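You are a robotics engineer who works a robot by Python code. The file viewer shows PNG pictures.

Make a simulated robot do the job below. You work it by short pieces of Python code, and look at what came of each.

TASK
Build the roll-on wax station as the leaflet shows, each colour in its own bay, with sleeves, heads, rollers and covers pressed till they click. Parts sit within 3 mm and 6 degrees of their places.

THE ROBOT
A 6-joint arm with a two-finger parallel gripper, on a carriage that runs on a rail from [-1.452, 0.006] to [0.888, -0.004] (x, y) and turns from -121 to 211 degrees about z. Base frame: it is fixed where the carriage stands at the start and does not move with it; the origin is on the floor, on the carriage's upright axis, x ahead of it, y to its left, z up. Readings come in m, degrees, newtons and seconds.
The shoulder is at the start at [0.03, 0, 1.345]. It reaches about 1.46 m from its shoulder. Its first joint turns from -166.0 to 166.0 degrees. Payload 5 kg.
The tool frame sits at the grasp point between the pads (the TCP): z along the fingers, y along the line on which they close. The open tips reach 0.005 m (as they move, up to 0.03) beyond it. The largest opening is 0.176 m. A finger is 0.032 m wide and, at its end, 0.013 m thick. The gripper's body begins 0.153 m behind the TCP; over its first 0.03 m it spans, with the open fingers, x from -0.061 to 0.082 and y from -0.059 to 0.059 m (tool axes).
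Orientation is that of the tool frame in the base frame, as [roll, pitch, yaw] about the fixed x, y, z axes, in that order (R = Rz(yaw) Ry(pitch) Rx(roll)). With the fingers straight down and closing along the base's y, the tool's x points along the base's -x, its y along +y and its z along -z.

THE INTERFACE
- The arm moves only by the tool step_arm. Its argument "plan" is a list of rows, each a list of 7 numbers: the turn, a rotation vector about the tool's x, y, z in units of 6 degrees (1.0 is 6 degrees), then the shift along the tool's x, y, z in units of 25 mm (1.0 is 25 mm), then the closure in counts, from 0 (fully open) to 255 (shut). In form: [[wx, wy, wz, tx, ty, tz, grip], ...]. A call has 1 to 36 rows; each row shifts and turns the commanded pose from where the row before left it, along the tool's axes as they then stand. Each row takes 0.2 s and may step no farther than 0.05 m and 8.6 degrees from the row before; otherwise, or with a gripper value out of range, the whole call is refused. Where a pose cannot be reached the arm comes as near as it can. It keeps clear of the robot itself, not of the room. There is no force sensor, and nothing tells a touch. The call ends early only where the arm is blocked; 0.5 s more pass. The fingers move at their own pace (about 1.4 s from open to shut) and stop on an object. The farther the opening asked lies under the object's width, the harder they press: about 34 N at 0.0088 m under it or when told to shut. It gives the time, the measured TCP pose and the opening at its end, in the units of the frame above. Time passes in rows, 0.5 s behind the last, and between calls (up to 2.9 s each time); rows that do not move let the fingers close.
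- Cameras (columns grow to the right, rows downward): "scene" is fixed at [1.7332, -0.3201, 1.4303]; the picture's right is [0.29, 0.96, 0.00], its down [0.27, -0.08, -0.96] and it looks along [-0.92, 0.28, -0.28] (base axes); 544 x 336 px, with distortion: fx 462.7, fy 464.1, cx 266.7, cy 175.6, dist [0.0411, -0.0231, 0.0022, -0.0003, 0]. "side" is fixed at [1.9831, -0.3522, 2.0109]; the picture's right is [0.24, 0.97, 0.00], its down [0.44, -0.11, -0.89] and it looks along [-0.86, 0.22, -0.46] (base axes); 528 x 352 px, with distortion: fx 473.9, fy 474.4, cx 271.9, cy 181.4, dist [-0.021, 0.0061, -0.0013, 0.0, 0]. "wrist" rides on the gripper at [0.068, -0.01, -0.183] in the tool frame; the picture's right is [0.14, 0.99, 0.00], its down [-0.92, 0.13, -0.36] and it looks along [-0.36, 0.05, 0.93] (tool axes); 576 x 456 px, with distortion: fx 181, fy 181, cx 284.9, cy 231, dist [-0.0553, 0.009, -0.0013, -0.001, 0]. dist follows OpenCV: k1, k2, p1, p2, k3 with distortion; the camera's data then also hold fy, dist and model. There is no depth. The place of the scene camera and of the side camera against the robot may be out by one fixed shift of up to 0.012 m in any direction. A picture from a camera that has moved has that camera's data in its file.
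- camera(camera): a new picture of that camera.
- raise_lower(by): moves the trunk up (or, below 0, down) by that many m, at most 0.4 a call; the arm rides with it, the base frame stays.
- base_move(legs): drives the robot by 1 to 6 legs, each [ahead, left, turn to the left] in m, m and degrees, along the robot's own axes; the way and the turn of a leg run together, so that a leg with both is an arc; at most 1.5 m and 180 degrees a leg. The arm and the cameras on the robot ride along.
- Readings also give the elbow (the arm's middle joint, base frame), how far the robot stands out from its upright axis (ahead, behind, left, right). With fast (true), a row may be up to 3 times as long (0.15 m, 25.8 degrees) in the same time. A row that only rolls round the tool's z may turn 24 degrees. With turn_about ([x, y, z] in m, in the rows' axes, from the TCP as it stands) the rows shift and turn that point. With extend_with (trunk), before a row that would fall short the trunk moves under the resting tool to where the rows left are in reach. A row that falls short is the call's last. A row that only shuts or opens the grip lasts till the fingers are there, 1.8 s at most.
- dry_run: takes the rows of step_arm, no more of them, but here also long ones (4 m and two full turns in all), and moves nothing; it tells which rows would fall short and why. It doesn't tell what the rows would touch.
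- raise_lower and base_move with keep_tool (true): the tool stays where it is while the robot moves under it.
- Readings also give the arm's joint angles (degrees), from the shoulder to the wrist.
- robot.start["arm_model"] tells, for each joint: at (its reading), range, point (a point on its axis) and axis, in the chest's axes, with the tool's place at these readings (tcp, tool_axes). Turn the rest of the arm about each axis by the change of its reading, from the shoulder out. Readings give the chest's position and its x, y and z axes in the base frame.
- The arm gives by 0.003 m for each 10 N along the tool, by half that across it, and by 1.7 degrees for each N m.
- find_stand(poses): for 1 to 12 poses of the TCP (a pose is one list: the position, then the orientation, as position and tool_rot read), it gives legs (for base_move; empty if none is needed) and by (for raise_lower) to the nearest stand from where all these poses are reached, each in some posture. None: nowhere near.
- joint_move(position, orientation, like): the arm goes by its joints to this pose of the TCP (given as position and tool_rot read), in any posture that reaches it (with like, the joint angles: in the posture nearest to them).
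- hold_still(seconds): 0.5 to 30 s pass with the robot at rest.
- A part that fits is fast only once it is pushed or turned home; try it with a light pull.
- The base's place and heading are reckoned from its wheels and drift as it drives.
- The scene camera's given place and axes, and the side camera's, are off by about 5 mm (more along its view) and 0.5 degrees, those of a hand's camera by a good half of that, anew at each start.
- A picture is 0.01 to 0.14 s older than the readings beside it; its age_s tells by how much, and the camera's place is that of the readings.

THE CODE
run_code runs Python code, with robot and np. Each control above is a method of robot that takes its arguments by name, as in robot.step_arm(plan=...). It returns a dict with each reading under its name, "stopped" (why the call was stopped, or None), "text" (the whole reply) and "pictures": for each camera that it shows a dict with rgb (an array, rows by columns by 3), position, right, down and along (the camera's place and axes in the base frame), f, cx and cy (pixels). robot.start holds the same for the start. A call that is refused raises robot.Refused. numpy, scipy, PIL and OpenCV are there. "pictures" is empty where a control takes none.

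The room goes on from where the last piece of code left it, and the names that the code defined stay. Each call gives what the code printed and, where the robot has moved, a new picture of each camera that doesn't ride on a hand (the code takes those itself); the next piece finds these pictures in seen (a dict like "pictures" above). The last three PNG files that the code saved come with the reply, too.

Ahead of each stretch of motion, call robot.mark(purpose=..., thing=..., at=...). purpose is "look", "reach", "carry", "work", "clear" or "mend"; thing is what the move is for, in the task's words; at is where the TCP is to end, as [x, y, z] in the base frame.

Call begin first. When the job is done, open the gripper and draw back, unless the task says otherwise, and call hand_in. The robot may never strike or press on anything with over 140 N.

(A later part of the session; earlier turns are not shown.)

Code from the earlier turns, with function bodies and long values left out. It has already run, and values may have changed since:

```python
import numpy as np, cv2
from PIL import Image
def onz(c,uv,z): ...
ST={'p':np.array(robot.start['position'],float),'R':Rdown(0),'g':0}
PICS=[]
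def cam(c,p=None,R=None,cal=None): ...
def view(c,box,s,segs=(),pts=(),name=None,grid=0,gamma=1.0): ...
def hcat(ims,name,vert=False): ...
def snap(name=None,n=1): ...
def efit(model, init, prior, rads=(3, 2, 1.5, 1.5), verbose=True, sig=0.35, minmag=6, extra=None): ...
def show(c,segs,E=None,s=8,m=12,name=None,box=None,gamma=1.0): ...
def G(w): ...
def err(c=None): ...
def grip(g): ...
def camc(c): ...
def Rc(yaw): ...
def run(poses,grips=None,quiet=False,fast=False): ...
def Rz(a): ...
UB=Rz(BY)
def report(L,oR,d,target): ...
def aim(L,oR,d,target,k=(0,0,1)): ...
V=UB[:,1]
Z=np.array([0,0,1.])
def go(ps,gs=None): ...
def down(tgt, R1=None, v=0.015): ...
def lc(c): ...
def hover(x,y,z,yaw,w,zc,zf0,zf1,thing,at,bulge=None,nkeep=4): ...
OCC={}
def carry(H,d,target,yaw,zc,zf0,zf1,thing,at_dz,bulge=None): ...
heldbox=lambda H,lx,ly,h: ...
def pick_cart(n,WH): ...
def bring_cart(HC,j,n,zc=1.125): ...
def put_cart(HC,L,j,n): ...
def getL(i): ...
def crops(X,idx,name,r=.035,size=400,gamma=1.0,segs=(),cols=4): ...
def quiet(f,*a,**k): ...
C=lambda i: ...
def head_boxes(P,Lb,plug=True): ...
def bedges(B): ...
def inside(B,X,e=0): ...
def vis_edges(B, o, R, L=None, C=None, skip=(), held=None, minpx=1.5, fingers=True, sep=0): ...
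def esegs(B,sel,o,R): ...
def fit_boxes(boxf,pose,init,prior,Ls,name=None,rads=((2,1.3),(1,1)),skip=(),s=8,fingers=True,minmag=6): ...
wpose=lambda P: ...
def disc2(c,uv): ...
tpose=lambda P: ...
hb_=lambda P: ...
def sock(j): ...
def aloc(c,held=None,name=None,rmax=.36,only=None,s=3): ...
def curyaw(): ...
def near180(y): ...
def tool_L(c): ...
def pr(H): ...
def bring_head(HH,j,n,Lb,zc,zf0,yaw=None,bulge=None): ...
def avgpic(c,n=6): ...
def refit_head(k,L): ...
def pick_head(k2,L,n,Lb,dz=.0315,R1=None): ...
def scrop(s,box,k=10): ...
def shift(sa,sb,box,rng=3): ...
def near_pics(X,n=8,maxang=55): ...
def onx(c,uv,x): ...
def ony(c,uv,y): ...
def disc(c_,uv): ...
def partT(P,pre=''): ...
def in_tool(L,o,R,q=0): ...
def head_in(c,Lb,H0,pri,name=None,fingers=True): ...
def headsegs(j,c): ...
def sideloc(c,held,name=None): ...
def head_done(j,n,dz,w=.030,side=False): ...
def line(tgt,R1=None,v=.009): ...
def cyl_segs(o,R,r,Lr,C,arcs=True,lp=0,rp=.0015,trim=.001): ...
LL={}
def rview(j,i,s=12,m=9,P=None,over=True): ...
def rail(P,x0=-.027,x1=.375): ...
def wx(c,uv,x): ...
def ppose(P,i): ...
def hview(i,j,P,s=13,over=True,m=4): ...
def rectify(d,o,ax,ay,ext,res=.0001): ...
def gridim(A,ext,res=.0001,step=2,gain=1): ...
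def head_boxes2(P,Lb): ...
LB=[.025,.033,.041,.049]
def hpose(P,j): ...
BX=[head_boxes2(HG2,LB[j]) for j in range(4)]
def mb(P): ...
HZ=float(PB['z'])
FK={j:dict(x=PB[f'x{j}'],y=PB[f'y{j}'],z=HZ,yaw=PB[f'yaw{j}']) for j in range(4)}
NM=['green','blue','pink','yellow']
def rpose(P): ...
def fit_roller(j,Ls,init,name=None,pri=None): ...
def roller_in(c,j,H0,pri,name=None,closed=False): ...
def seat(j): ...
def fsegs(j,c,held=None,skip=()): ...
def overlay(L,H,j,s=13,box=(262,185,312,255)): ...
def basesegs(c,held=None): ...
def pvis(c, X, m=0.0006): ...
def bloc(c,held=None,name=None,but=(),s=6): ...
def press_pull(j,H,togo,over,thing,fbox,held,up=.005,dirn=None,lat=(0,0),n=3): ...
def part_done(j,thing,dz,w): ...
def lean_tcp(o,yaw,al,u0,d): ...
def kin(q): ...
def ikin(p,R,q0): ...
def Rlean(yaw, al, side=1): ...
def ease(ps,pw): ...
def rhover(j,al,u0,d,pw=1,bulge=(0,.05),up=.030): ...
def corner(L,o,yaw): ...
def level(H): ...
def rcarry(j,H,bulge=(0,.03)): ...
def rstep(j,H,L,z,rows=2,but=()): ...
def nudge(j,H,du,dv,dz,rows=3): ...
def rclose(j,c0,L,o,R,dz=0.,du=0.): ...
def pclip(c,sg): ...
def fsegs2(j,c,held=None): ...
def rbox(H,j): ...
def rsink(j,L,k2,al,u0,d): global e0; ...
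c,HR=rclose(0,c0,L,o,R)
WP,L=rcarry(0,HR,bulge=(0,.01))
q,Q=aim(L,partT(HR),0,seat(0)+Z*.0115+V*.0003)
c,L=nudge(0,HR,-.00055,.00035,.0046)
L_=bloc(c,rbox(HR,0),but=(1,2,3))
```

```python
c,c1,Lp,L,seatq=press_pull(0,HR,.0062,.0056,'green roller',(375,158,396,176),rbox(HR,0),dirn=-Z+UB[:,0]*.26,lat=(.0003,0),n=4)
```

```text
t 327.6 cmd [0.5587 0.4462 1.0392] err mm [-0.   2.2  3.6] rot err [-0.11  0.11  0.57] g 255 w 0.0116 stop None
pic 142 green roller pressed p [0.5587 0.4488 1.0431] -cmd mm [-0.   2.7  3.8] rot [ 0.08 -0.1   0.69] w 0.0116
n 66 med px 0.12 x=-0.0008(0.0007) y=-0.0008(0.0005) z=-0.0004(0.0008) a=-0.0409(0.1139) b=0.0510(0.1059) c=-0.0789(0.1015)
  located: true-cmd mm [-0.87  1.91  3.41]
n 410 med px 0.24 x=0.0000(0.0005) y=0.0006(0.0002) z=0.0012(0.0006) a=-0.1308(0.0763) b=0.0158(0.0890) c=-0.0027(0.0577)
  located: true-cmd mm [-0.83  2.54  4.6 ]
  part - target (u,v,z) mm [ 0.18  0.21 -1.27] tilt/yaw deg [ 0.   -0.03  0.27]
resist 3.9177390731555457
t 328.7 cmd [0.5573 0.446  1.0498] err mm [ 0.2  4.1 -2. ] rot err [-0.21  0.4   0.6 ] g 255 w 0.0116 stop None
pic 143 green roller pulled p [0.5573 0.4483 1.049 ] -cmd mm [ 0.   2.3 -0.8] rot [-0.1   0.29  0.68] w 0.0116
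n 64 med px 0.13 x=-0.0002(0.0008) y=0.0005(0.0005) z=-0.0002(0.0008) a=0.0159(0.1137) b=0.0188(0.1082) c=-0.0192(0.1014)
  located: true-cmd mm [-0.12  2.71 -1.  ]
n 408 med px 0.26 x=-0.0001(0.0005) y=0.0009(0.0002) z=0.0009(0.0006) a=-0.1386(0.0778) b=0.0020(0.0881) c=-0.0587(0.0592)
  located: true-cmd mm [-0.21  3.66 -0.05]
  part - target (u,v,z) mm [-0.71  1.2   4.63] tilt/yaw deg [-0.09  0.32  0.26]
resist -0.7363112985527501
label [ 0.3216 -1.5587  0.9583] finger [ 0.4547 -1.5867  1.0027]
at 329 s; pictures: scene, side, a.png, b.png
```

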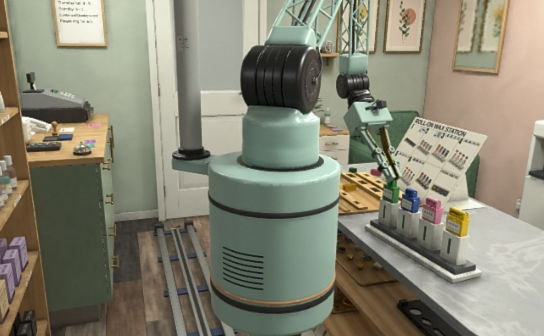

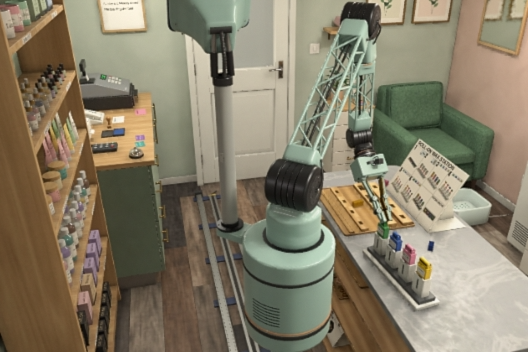

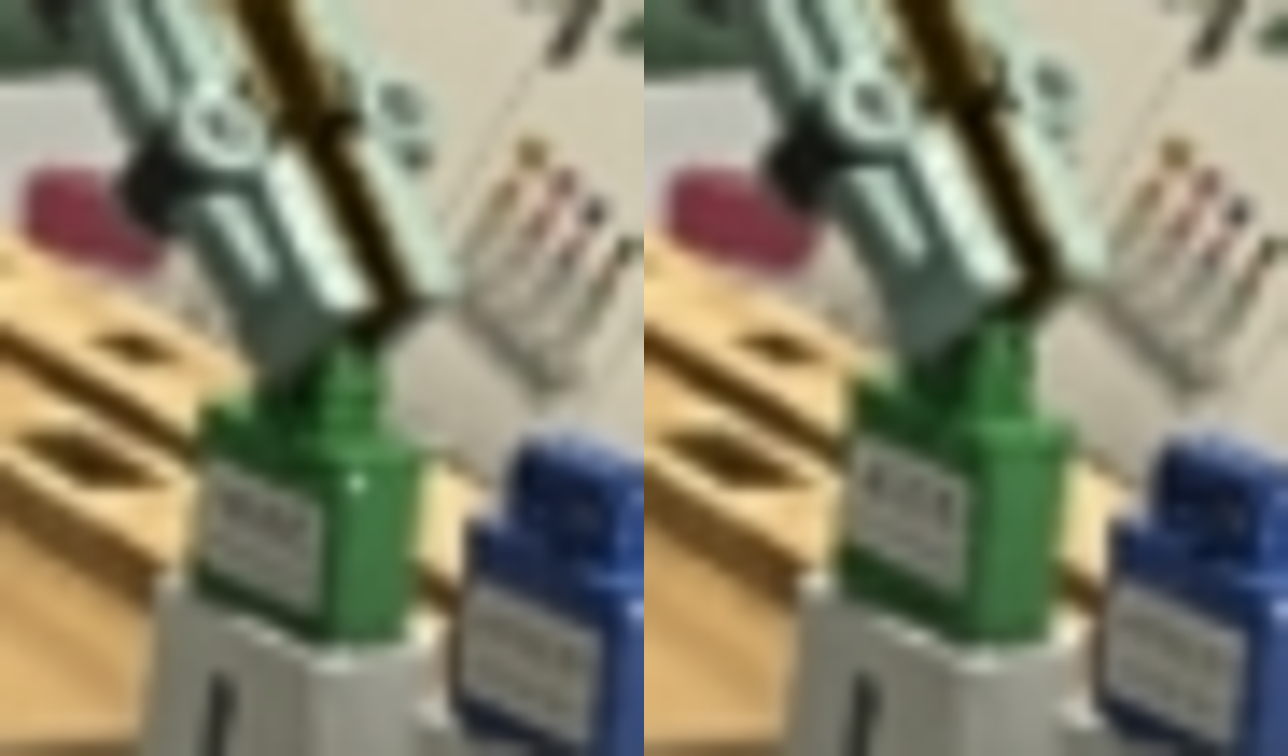

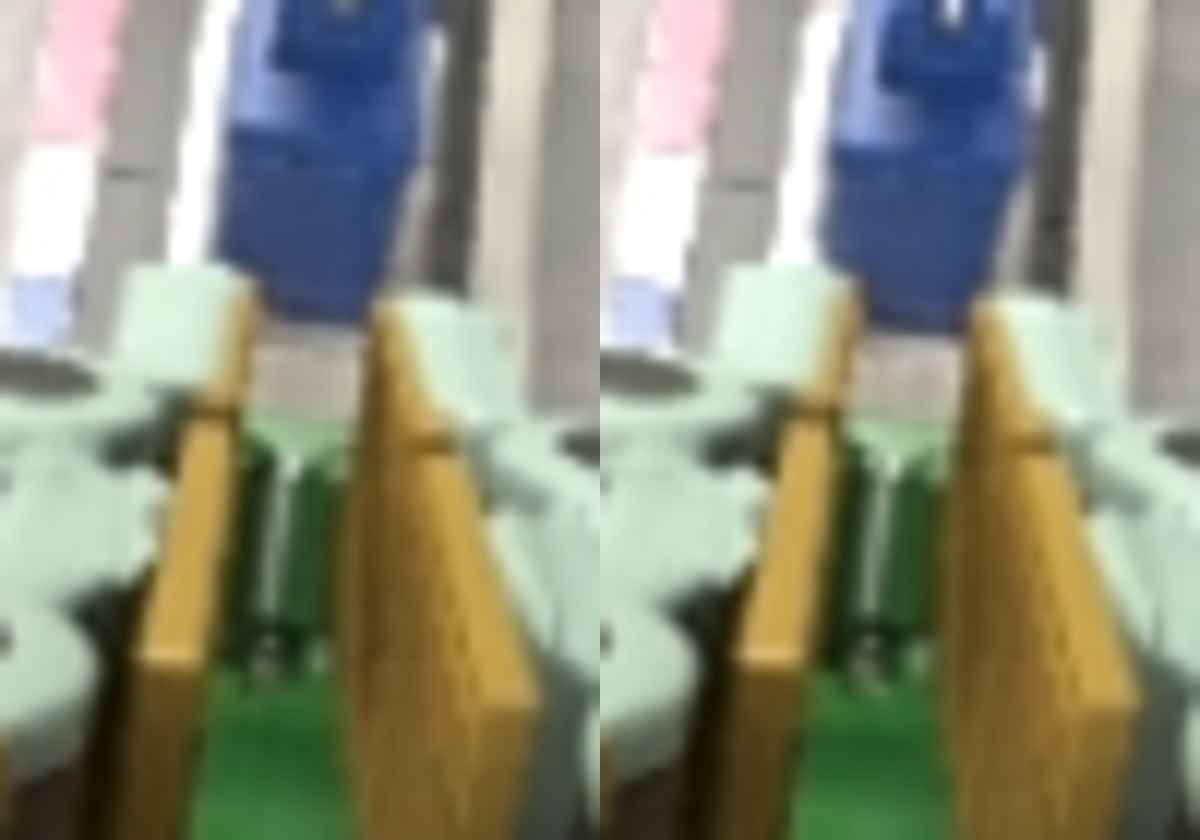

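```python
q=ST['p']+UB@np.array([.0004,-.0005,-.0047]); robot.mark(purpose='clear',thing='green roller',at=[float(q[0]),float(q[1]),1.078])
run([(ST['p']*.4+q*.6,ST['R'].copy()),(q,ST['R'].copy()),(q,ST['R'].copy())],[255,255,G(.026)]); c=snap('rel green roller'); view(c,(258,195,312,265),12,name='e.png')
OCC['rl0']=(seat(0)+Z*.004,UB,.014,.008,.008)
CX={0:(-.05,.66,.862),1:(.55,.69,.862),2:(0.,.73,.862),3:(.18,.53,.868)}; ims=[]
for j in range(4):
    lst=near_pics(CX[j],40); sel=[]
    for d_,i,a in lst:
        if all(np.linalg.norm(cam(PICS[i])['position']-cam(PICS[k_])['position'])>.03 for k_ in sel): sel.append(i)
    print(j,sel); crops(CX[j],sel[:6],f'r{j}.jpg',r=.05,size=300,cols=6); ims.append(Image.open(f'r{j}.jpg'))
hcat(ims,'a.png',vert=True);
```

```text
t 329.5 cmd [0.5577 0.4456 1.0451] err mm [-0.9  1.9  0.9] rot err [-0.13  0.31  0.57] g 217.0 w 0.0256 stop None
pic 144 rel green roller p [0.5566 0.4498 1.044 ] -cmd mm [-1.2  4.2 -1.2] rot [-0.01  0.17  0.72] w 0.0256
0 [22, 65, 137, 21, 37, 64, 136, 36, 2, 50, 1, 107]
1 [15, 13, 12, 81, 44, 80, 42, 35, 43, 63, 55, 87, 6, 50, 142]
2 [22, 65, 4, 21, 64, 3, 37, 136, 36, 2, 1, 107]
3 [89, 93, 88, 92, 128, 58, 4, 127, 51, 22, 65, 57, 137, 50, 3, 36, 136, 21, 64, 45, 101, 43, 2, 15, 13, 1, 107]
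at 330 s; pictures: scene, side, e.png, a.png
```

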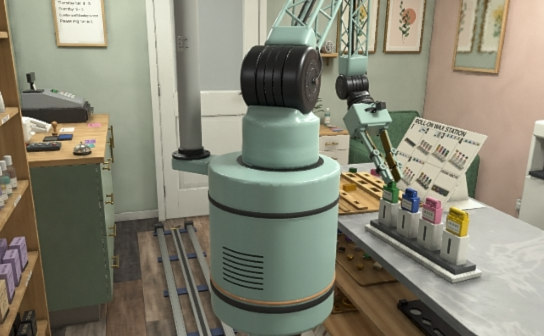

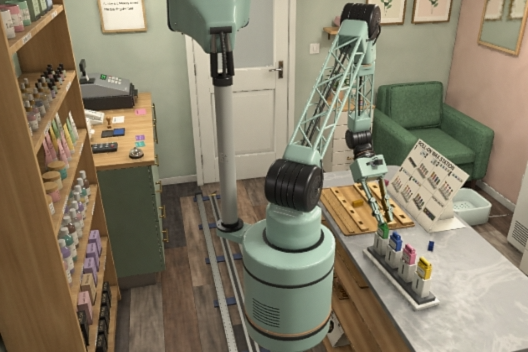

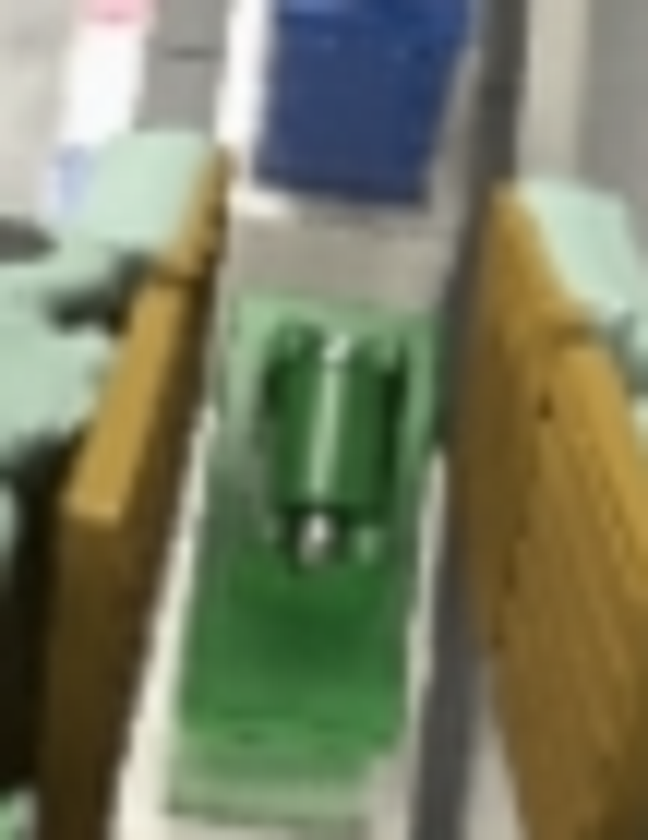

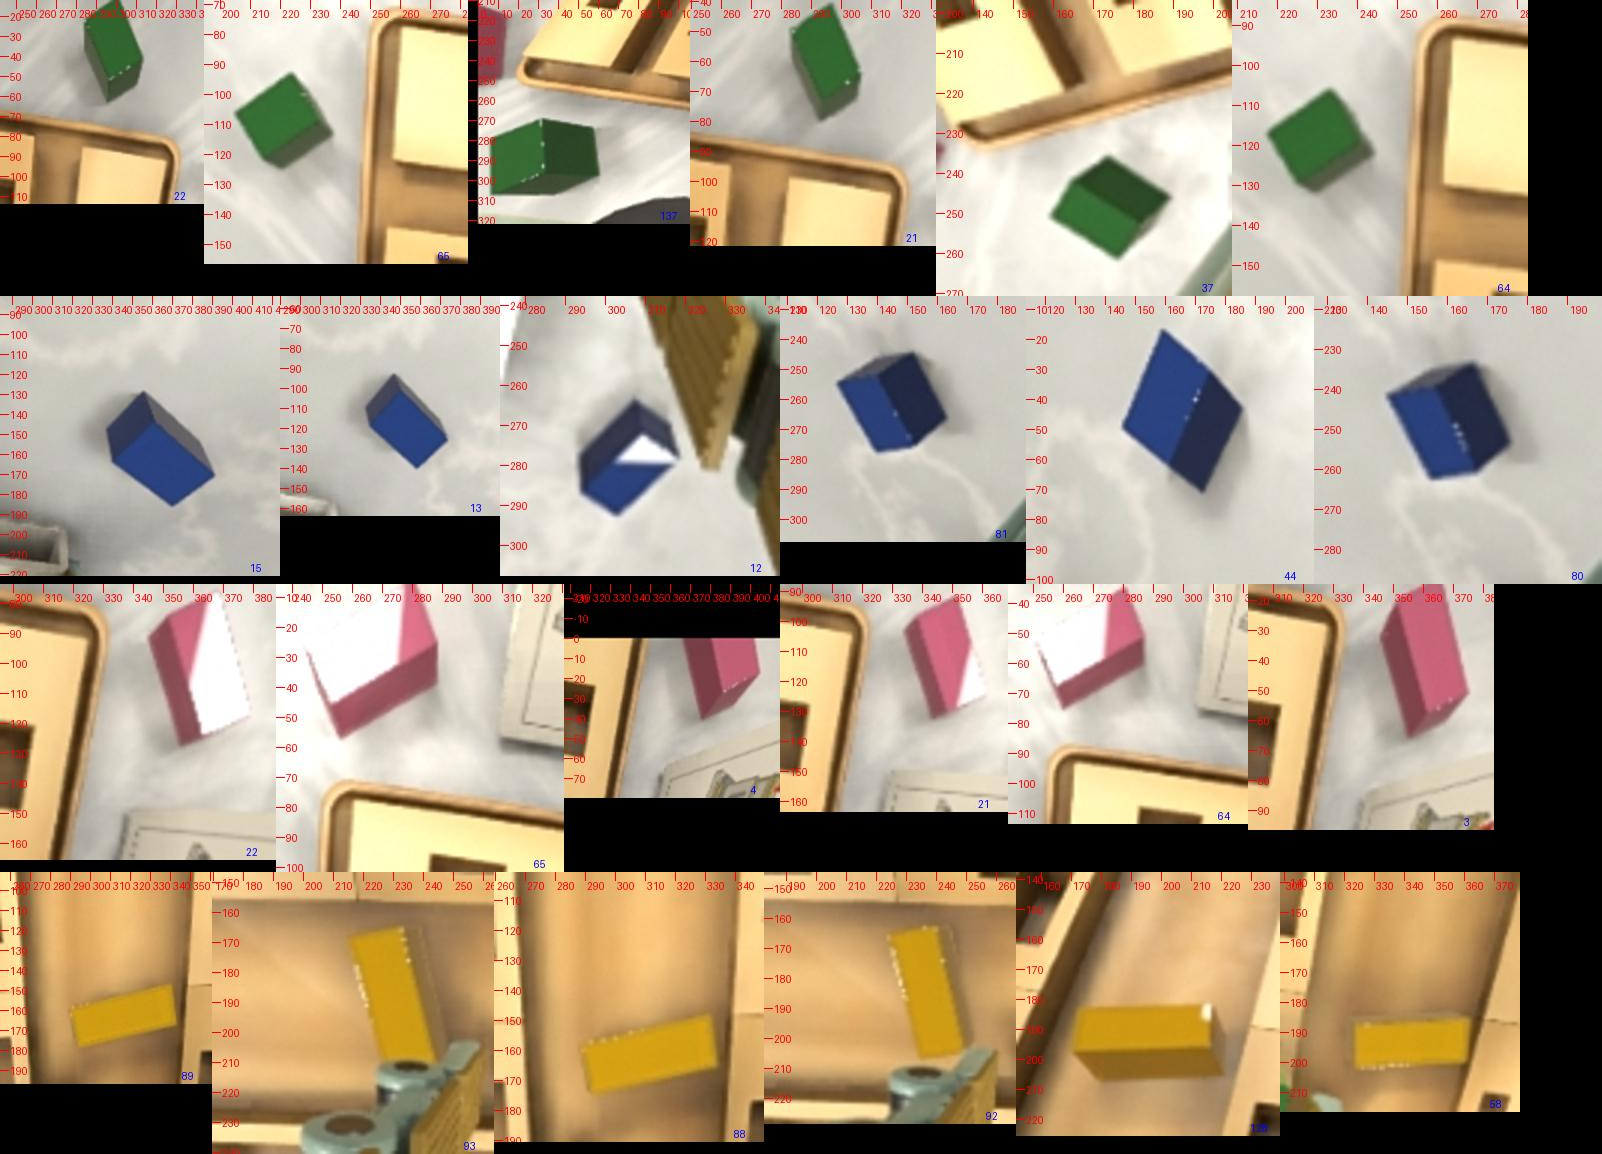

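```python
def LG(i):
    if i not in LL or LL[i] is None: LL[i]=getL(i) or aloc(PICS[i],rmax=.42)
    return LL[i]
cbox=lambda P:np.array([(-P['lx']/2,P['lx']/2,-P['ly']/2,P['ly']/2,-P['h'],0)])
def corners_init(i,uvs,z):
    X=np.array([onz(cam(LG(i)),uv,z) for uv in uvs]); e=X[1]-X[0]; print(np.round(np.linalg.norm(X-np.roll(X,1,0),axis=1)*1e3,1))
    return dict(x=X[:,0].mean(),y=X[:,1].mean(),z=z,yaw=np.degrees(np.arctan2(e[1],e[0])))
CI={0:(65,[(202,106),(220,93),(229,109),(212,121)],.874,[22,65,137,21,37,64,36]),
    1:(15,[(356,143),(386,170),(364,185),(334,163)],.874,[15,13,12,81,44,80,43]),
    2:(21,[(346,100),(354,129),(369,123),(360,92)],.874,[22,65,21,64,3,37,36]),
    3:(88,[(289,159),(331,148),(333,164),(292,174)],.880,[89,93,88,92,128,58,127,65,137])}
for j in range(4): print(j,corners_init(*CI[j][:3]))
hcat([view(PICS[21],(330,80,380,140),8),view(PICS[65],(190,85,240,135),8),view(PICS[15],(325,120,395,195),7)],'a.png');
```

```text
[20.4 28.2 20.2 27. ]
0 {'x': np.float64(-0.07824460735515555), 'y': np.float64(0.6609222493805632), 'z': 0.874, 'yaw': np.float64(35.8724984191129)}
n 491 med px 0.11 x=-0.0001(0.0002) y=-0.0003(0.0001) z=0.0007(0.0001) a=-0.0352(0.0553) b=0.0340(0.0224) c=-0.1130(0.0287)
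  located: true-cmd mm [-2.99  0.7   0.61]
[21.3 37.3 20.7 36.9]
1 {'x': np.float64(0.5544331853476341), 'y': np.float64(0.682956434379258), 'z': 0.874, 'yaw': np.float64(-37.709244748663544)}
[21.6 40.5 23.2 43.2]
2 {'x': np.float64(-0.023409397209145363), 'y': np.float64(0.7604659712610642), 'z': 0.874, 'yaw': np.float64(30.785925092374224)}
[18.4 52.8 19.  52.8]
3 {'x': np.float64(0.1600253857832196), 'y': np.float64(0.524998353868622), 'z': 0.88, 'yaw': np.float64(-77.85918573294467)}
at 330 s; pictures: a.png
```

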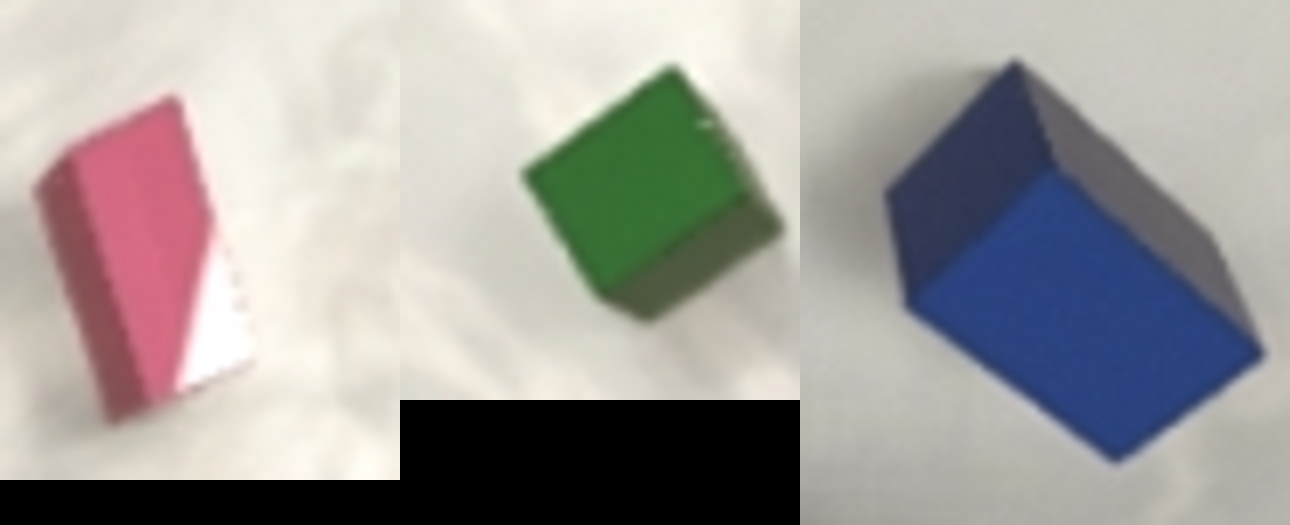

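```python
CI[2]=(21,[(339,99),(349,130),(361.5,125),(352,92)],.874,CI[2][3])
CV={}; sv=dict(OCC); OCC.clear()
for j in range(4):
    init=dict(corners_init(*CI[j][:3]),lx=LB[j]+.004,ly=.020,h=.024); Ls=[LG(i) for i in CI[j][3]]
    CV[j]=fit_boxes(cbox,wpose,init,dict(x=.003,y=.003,z=.004,yaw=3,lx=.002,ly=.002,h=.004),Ls,None,rads=((3,2.5),(2,1.5),(1.2,1.1)))
    print('   bottom',CV[j]['z']-CV[j]['h'])
    ims=[]
    for L_ in Ls:
        B=cbox(CV[j]); o_,R_=wpose(CV[j]); ims.append(show(cam(L_),esegs(B,vis_edges(B,o_,R_,C=cam(L_)['position']),o_,R_),s=4,m=5))
    hcat(ims,f'r{j}.jpg')
OCC.update(sv); hcat([Image.open(f'r{j}.jpg') for j in range(4)],'a.png',vert=True);
```

```text
[20.4 28.2 20.2 27. ]
n 525 med px 0.12 x=-0.0013(0.0002) y=-0.0006(0.0002) z=0.0002(0.0003) a=0.0284(0.0456) b=0.0860(0.0370) c=-0.0804(0.0392)
  located: true-cmd mm [-1.03 -1.42  0.19]
n 607 med px 0.17 x=-0.0740(0.0001) y=0.6611(0.0001) z=0.8743(0.0001) yaw=35.6339(0.2905) lx=0.0304(0.0001) ly=0.0212(0.0001) h=0.0233(0.0002)
   bottom 0.850999507943847
[21.3 37.3 20.7 36.9]
n 780 med px 0.15 x=0.5584(0.0000) y=0.6832(0.0000) z=0.8747(0.0001) yaw=-36.9583(0.1539) lx=0.0376(0.0001) ly=0.0208(0.0001) h=0.0247(0.0002)
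   bottom 0.8499783351588228
[19.9 44.  19.4 45.8]
n 877 med px 0.17 x=-0.0212(0.0001) y=0.7493(0.0001) z=0.8752(0.0002) yaw=31.9791(0.1824) lx=0.0461(0.0001) ly=0.0202(0.0001) h=0.0252(0.0002)
   bottom 0.8500277475219573
[18.4 52.8 19.  52.8]
n 575 med px 0.11 x=-0.0012(0.0002) y=0.0018(0.0001) z=0.0000(0.0002) a=-0.0342(0.0434) b=0.0117(0.0367) c=0.0447(0.0368)
  located: true-cmd mm [-2.06 -0.17 -0.64]
n 514 med px 0.12 x=-0.0001(0.0002) y=-0.0009(0.0002) z=-0.0012(0.0003) a=-0.0535(0.0516) b=-0.0148(0.0432) c=-0.0617(0.0414)
  located: true-cmd mm [-1.61 -0.96 -0.98]
n 976 med px 0.17 x=0.1596(0.0000) y=0.5248(0.0001) z=0.8809(0.0001) yaw=-79.1927(0.1469) lx=0.0541(0.0001) ly=0.0204(0.0001) h=0.0248(0.0002)
   bottom 0.8560985131745982
at 330 s; pictures: a.png
```

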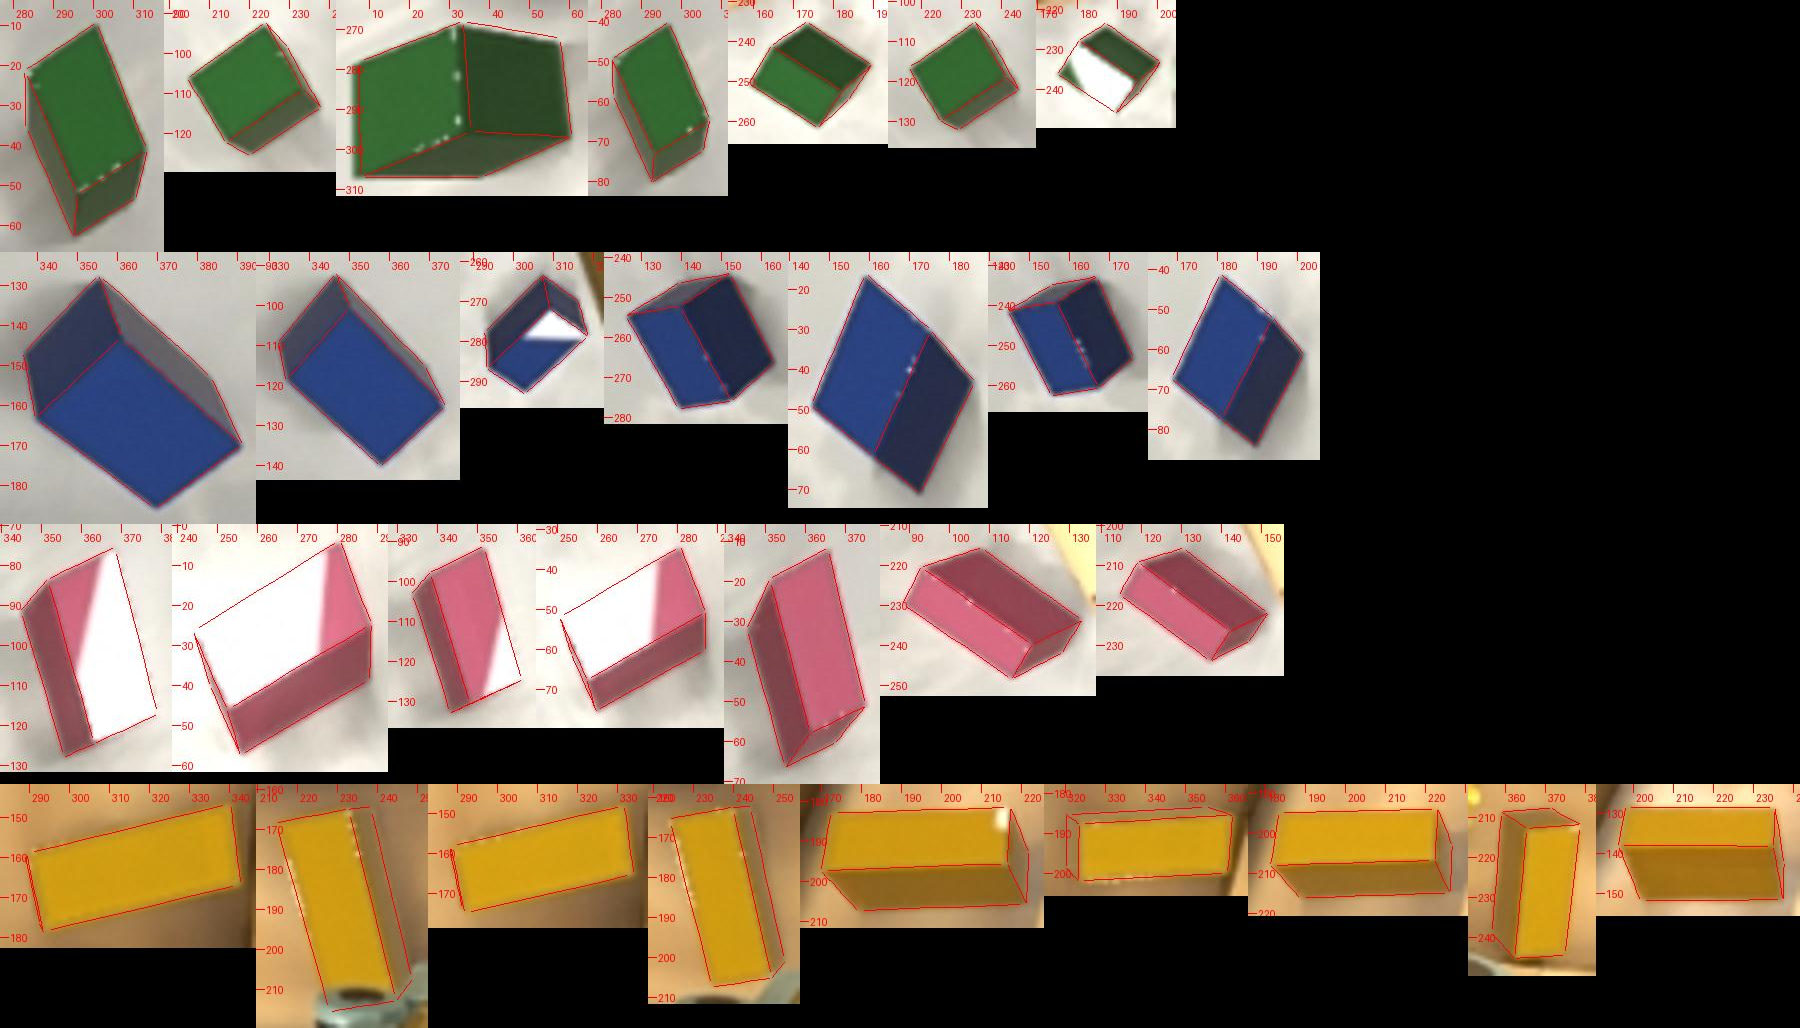

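```python
LC=[LB[j]+.005 for j in range(4)]; WC=.021; HC=.0248
def cfit(j,L,name='d.png'):
    sv=dict(OCC); OCC.clear()
    try: return fit_boxes(cbox,wpose,dict({k:v for k,v in CV[j].items() if k!='_E'},lx=LC[j],ly=WC,h=HC,z=(.856 if j==3 else .8499)+HC),dict(x=.002,y=.002,yaw=1,lx=.0004,ly=.0004),[L],name,s=10,rads=((2.5,2),(1.3,1.1)))
    finally: OCC.update(sv)
k=CV[1]
WH=hover(k['x'],k['y'],k['z']+.047,k['yaw']+90,LC[1]+.014,1.08,1.072,.97,'blue cover',[k['x'],k['y'],k['z']+.012],nkeep=3)
view(WH,(0,0,576,360),2,name='a.png');
```

```text
t 335.1 cmd [0.5592 0.6816 0.9217] err mm [-2.7  2.9 -1.3] rot err [-0.34  0.18  0.36] g 180.0 w 0.0517 stop None
26 [26.9, 52.9, 0.0, 113.3, 0.5, 13.9, 54.2]
pic 145 hover blue cover p [0.5553 0.686  0.9202] -cmd mm [-3.9  4.5 -1.4] rot [-0.32  0.06  0.43] w 0.0517
at 335 s; pictures: scene, side, a.png
```

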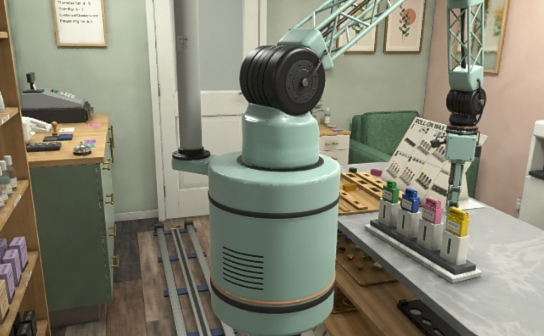

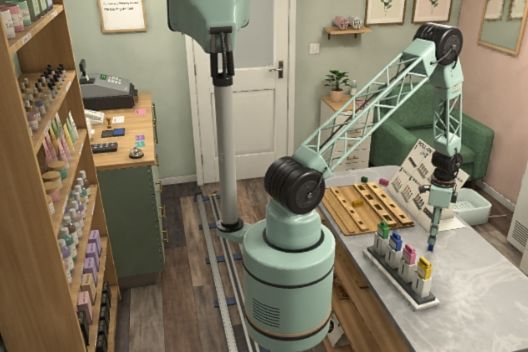

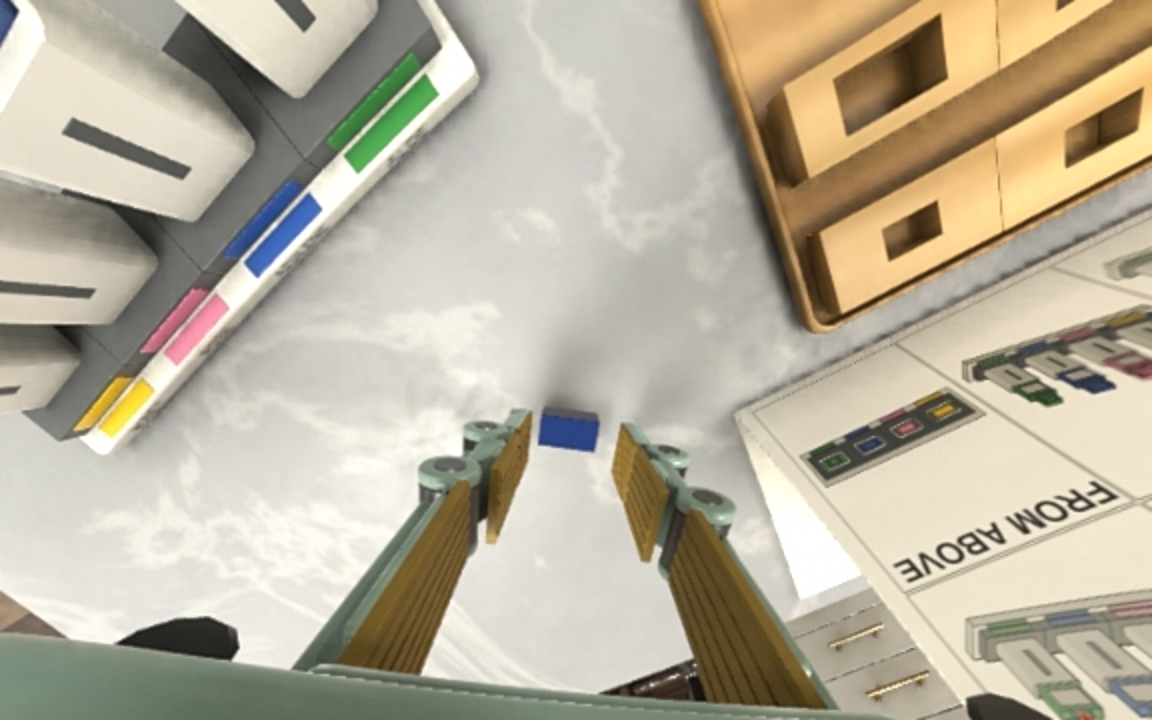

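```python
def cover_in(c,j,H0,pri,name=None,fingers=True):
    L_=tool_L(c); sv=dict(OCC); OCC.clear()
    try: return fit_boxes(lambda P:cbox(dict(lx=LC[j],ly=P['ly'],h=HC)),partT,dict({k:H0.get(k,0) for k in('x','y','z','ax','ay','az','q')},ly=WC),dict(pri,ly=.0004),[L_],name,s=12,fingers=fingers,rads=((1.5,1.2),(1,1)))
    finally: OCC.update(sv)
def pick_cover(j,L,k2,dz=.0115,q=90):
    o,R=wpose(k2); R1=Rc(near180(k2['yaw']+q)); t=o+Z*dz; e0=err(L)[2]
    go(down(t-err(L),R1,v=.010))
    c0=snap('around '+NM[j]+' cover'); L=aloc(c0,rmax=.42); H0=in_tool(L,o,R,q); pr(H0); print('resist',(err(L)[2]-e0)*1e3)
    H0=cover_in(c0,j,H0,dict(x=.001,y=.001,z=.0003,az=.5),'a.png'); pr(H0)
    assert abs(H0['y'])<.002 and abs(H0['x'])<.0025 and abs(H0['z']-dz)<.002
    grip(255); c=snap('held '+NM[j]+' cover'); print(c['w'])
    H=cover_in(c,j,dict(H0,y=0,az=0,ax=0),dict(x=.001,y=.0001,z=.0003,ay=.3),'d.png'); pr(H)
    hcat([view(c0,(245,180,330,255),9),view(c,(245,180,330,255),9)],'e.png'); return H
L=aloc(WH,rmax=.42); k2=cfit(1,L); HCV=pick_cover(1,L,k2)
```

```text
n 521 med px 0.14 x=0.0002(0.0001) y=-0.0012(0.0001) z=0.0005(0.0001) a=-0.0639(0.0533) b=-0.0212(0.0295) c=-0.2221(0.0125)
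  located: true-cmd mm [-3.66  3.22 -0.88]
n 91 med px 0.11 x=0.5584(0.0001) y=0.6833(0.0001) yaw=-36.9457(0.5179) lx=0.0380(0.0002) ly=0.0210(0.0002)
t 336.4 cmd [0.5621 0.6801 0.8871] err mm [-2.   2.5 -0.9] rot err [-0.34  0.18  0.35] g 180.0 w 0.0517 stop None
pic 146 around blue cover p [0.5589 0.6823 0.8846] -cmd mm [-3.2  2.2 -2.5] rot [-0.47  0.04  0.29] w 0.0517
n 368 med px 0.11 x=0.0005(0.0001) y=0.0002(0.0001) z=0.0014(0.0001) a=-0.0273(0.0552) b=0.0795(0.0304) c=-0.1164(0.0159)
  located: true-cmd mm [-2.75  2.48 -1.1 ]
  in tool {'x': -0.12, 'y': 1.21, 'z': 11.28, 'ax': -0.14, 'ay': -0.39, 'az': 0.07}
resist -0.22028080580316356
n 99 med px 0.11 x=-0.0001(0.0001) y=0.0011(0.0001) z=0.0112(0.0003) az=0.0508(0.3524) ly=0.0210(0.0002)
  in tool {'x': -0.05, 'y': 1.15, 'z': 11.25, 'ax': -0.14, 'ay': -0.39, 'az': 0.05}
t 337.5 cmd [0.5621 0.6801 0.8871] err mm [-2.   2.3 -0.4] rot err [-0.34  0.18  0.35] g 255 w 0.0382 stop None
pic 147 held blue cover p [0.559  0.6822 0.885 ] -cmd mm [-3.1  2.1 -2.1] rot [-0.42  0.07  0.29] w 0.0382
0.0382
n 97 med px 0.13 x=0.0001(0.0001) y=0.0000(0.0001) z=0.0112(0.0003) ay=-0.3153(0.2603) ly=0.0210(0.0002)
  in tool {'x': 0.14, 'y': 0.04, 'z': 11.16, 'ax': 0.0, 'ay': -0.32, 'az': 0.0}
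at 338 s; pictures: scene, side, a.png, d.png, e.png
```

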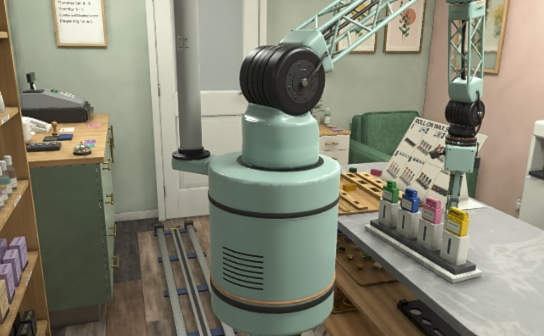

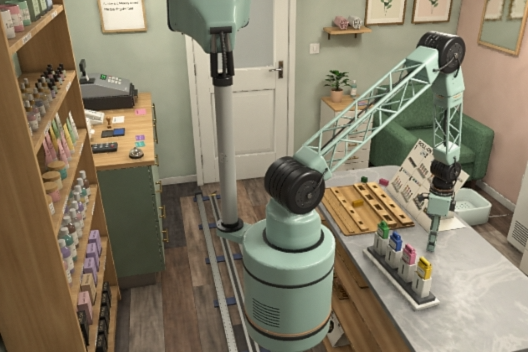

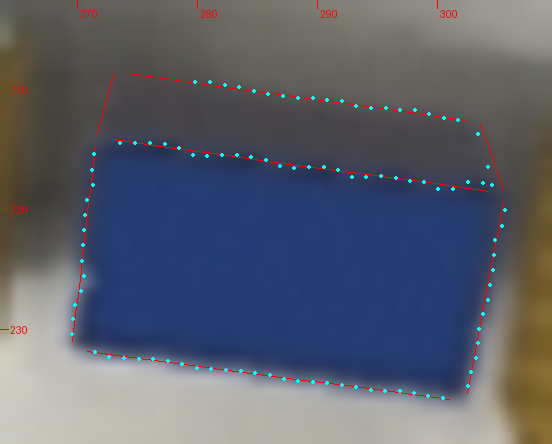

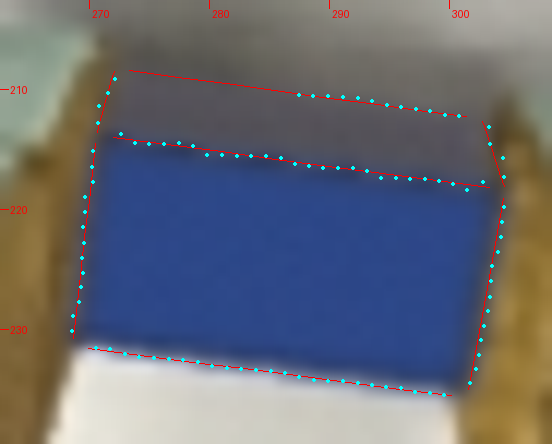

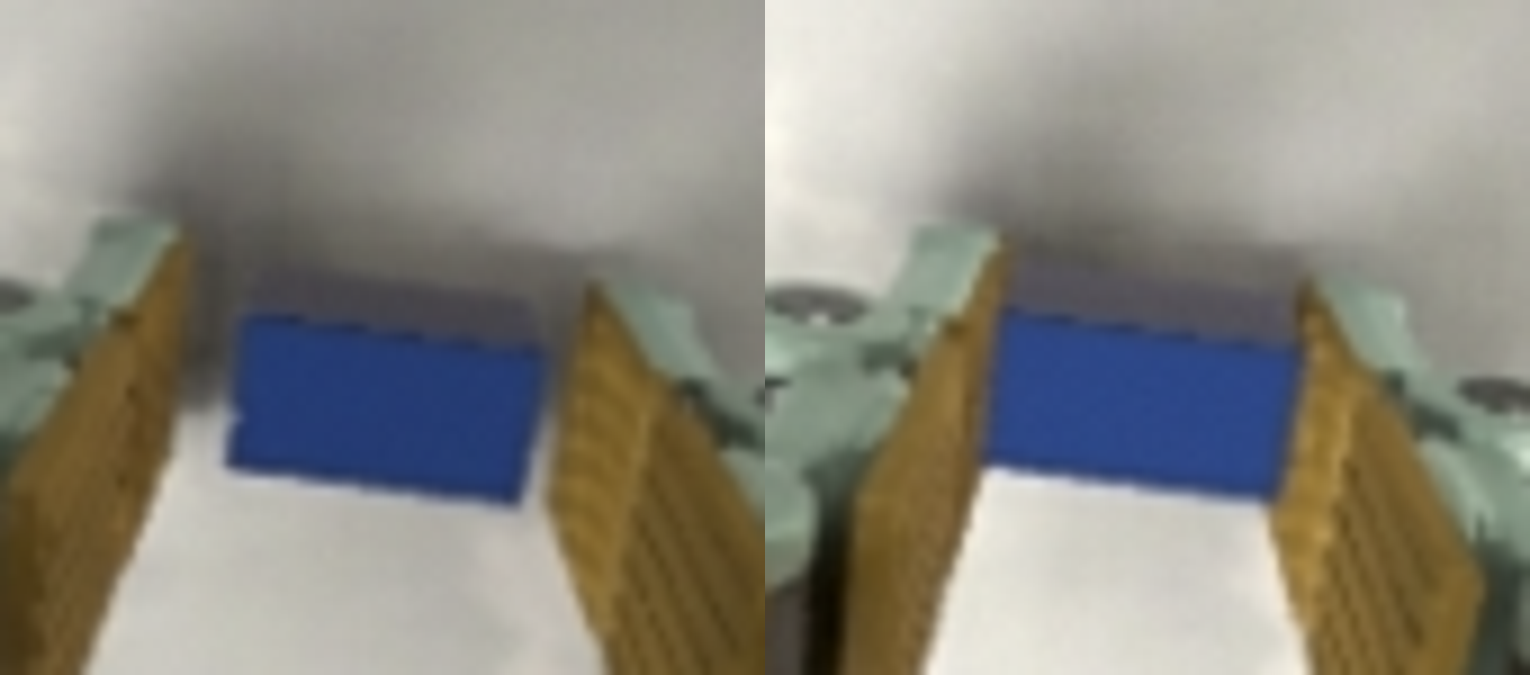

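```python
def flange(j): return np.array([FK[j]['x'],FK[j]['y'],HZ])
def cbx(H,j): return heldbox(H,LC[j],WC,HC)
def ccarry(j,H,yaw,zf0,bulge=None):
    WP=carry(H,HC,flange(j)+Z*.0265,yaw,1.082,zf0,1.078,NM[j]+' cover',.0265,bulge=bulge)
    H=cover_in(WP,j,H,dict(x=.0007,z=.0002,ay=.3),'b.png'); pr(H); return WP,H
WP,HCV=ccarry(1,HCV,FK[1]['yaw']+90,.96)
L=bloc(WP,cbx(HCV,1),'a.png'); report(L,partT(HCV),HC,flange(1))
def coverlay(L,H,j,s=11,box=(250,180,325,245)):
    o_,R_=partT(H); o_,R_=L['p']+L['R']@o_,L['R']@R_; cc=cam(L); of,Rf=wpose(FK[j]); B=cbox(dict(lx=LC[j],ly=WC,h=HC))
    sg=[(*s_,'blue') for s_ in esegs(B,vis_edges(B,o_,R_,C=cc['position']),o_,R_)]+esegs(BX[j],vis_edges(BX[j],of,Rf,C=cc['position']),of,Rf)
    return hcat([view(cc,box,s,sg),view(cc,box,s)],'c.png')
coverlay(L,HCV,1);
```

```text
t 340.9 cmd [0.653  0.4573 1.0659] err mm [-0.1  4.9 -2.2] rot err [-0.32  0.18  0.48] g 255 w 0.0382 stop None
15 [29.7, 33.0, 0.0, 144.1, 4.1, 3.0, 4.5]
pic 148 pre blue cover p [0.6528 0.4615 1.063 ] -cmd mm [-0.2  4.3 -2.9] rot [-0.47 -0.03  0.38] w 0.0382
n 108 med px 0.18 x=0.0001(0.0001) z=0.0111(0.0002) ay=-0.0668(0.2639) ly=0.0209(0.0002)
  in tool {'x': 0.14, 'y': 0.04, 'z': 11.13, 'ax': 0.0, 'ay': -0.07, 'az': 0.0}
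n 196 med px 0.13 x=-0.0008(0.0005) y=0.0003(0.0003) z=0.0005(0.0010) a=0.0795(0.1076) b=0.0170(0.1155) c=0.0740(0.0523)
  located: true-cmd mm [-0.99  4.58 -2.42]
n 671 med px 0.28 x=-0.0006(0.0002) y=-0.0005(0.0001) z=0.0015(0.0003) a=0.0960(0.0529) b=0.0139(0.0974) c=-0.0116(0.0342)
  located: true-cmd mm [-1.58  4.09 -0.97]
  part - target (u,v,z) mm [-0.34  2.27 25.25] tilt/yaw deg [-0.13  0.02  0.3 ]
at 341 s; pictures: scene, side, b.png, a.png, c.png
```

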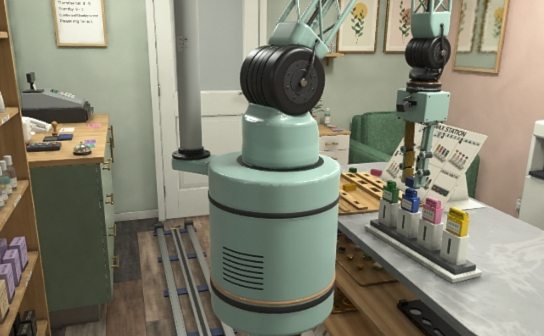

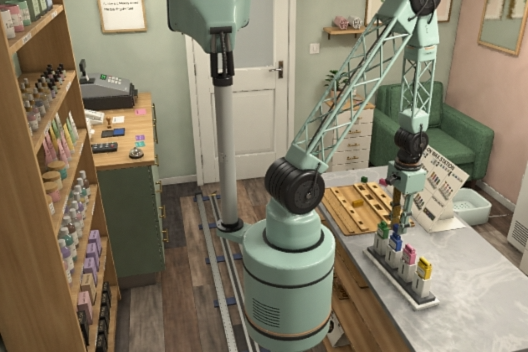

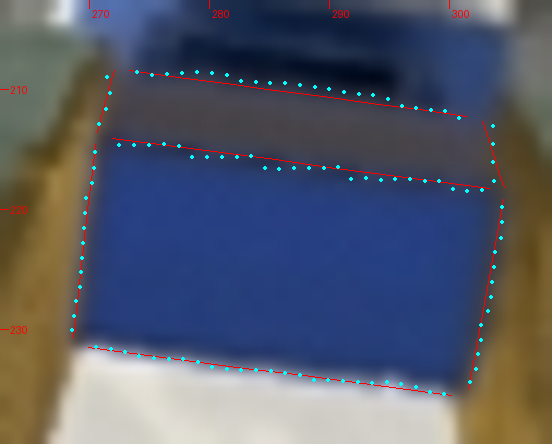

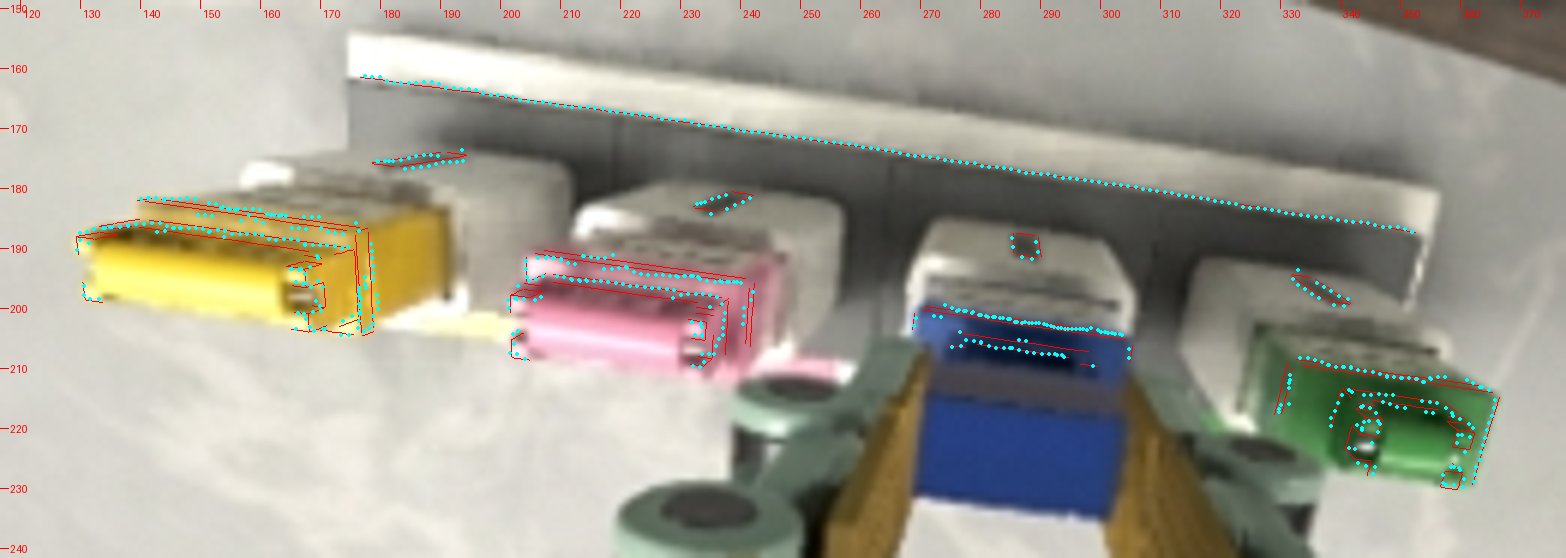

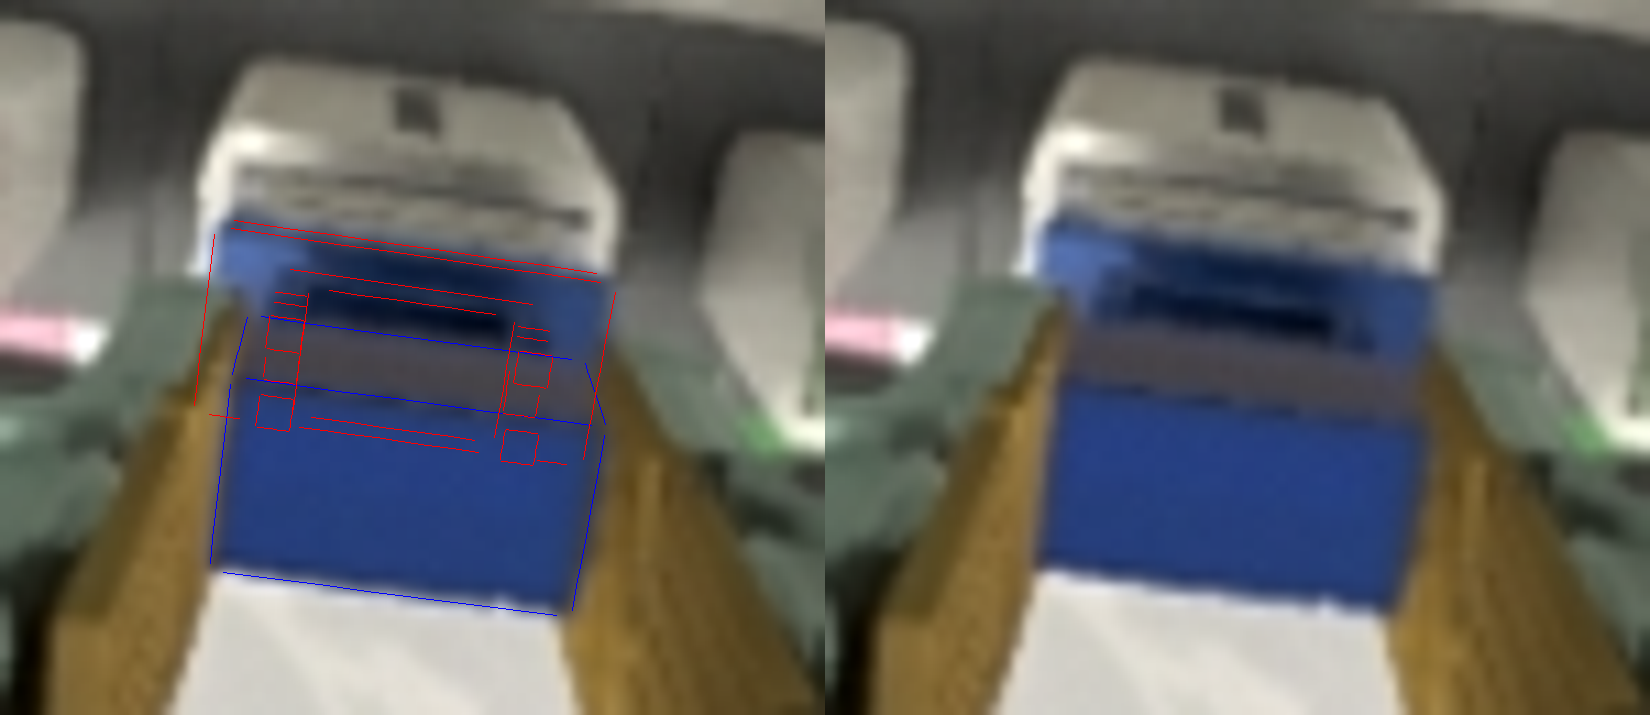

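```python
def refork(j,L,held,name=None):
    sg=fsegs2(j,L,held); cc=camc(L); o_=flange(j)
    m=lambda P:[(cc,[tuple(o_+Rz(P['a'])@(x-o_)+UB@[P['u'],P['v'],0] for x in s_) for s_ in sg])]
    P=efit(m,dict(u=0.,v=0.,a=0.),dict(u=.001,v=.001,a=.4),rads=(1.5,1.2,1.1),verbose=False); print(j,'fork shift u,v mm',round(P['u']*1e3,2),round(P['v']*1e3,2),'yaw',round(P['a'],2),len(P['_E'][0]))
    if name: show(*m(P)[0],P['_E'][0],s=12,m=5,name=name)
    return P
RF=[refork(j,L,cbx(HCV,1),'a.png' if j==1 else None) for j in range(4)]
```

```text
0 fork shift u,v mm 0.04 -0.13 yaw 0.01 122
1 fork shift u,v mm 0.07 -0.18 yaw 0.04 75
2 fork shift u,v mm 0.65 0.43 yaw 0.13 126
3 fork shift u,v mm -0.24 -0.23 yaw -0.17 165
at 341 s; pictures: a.png
```

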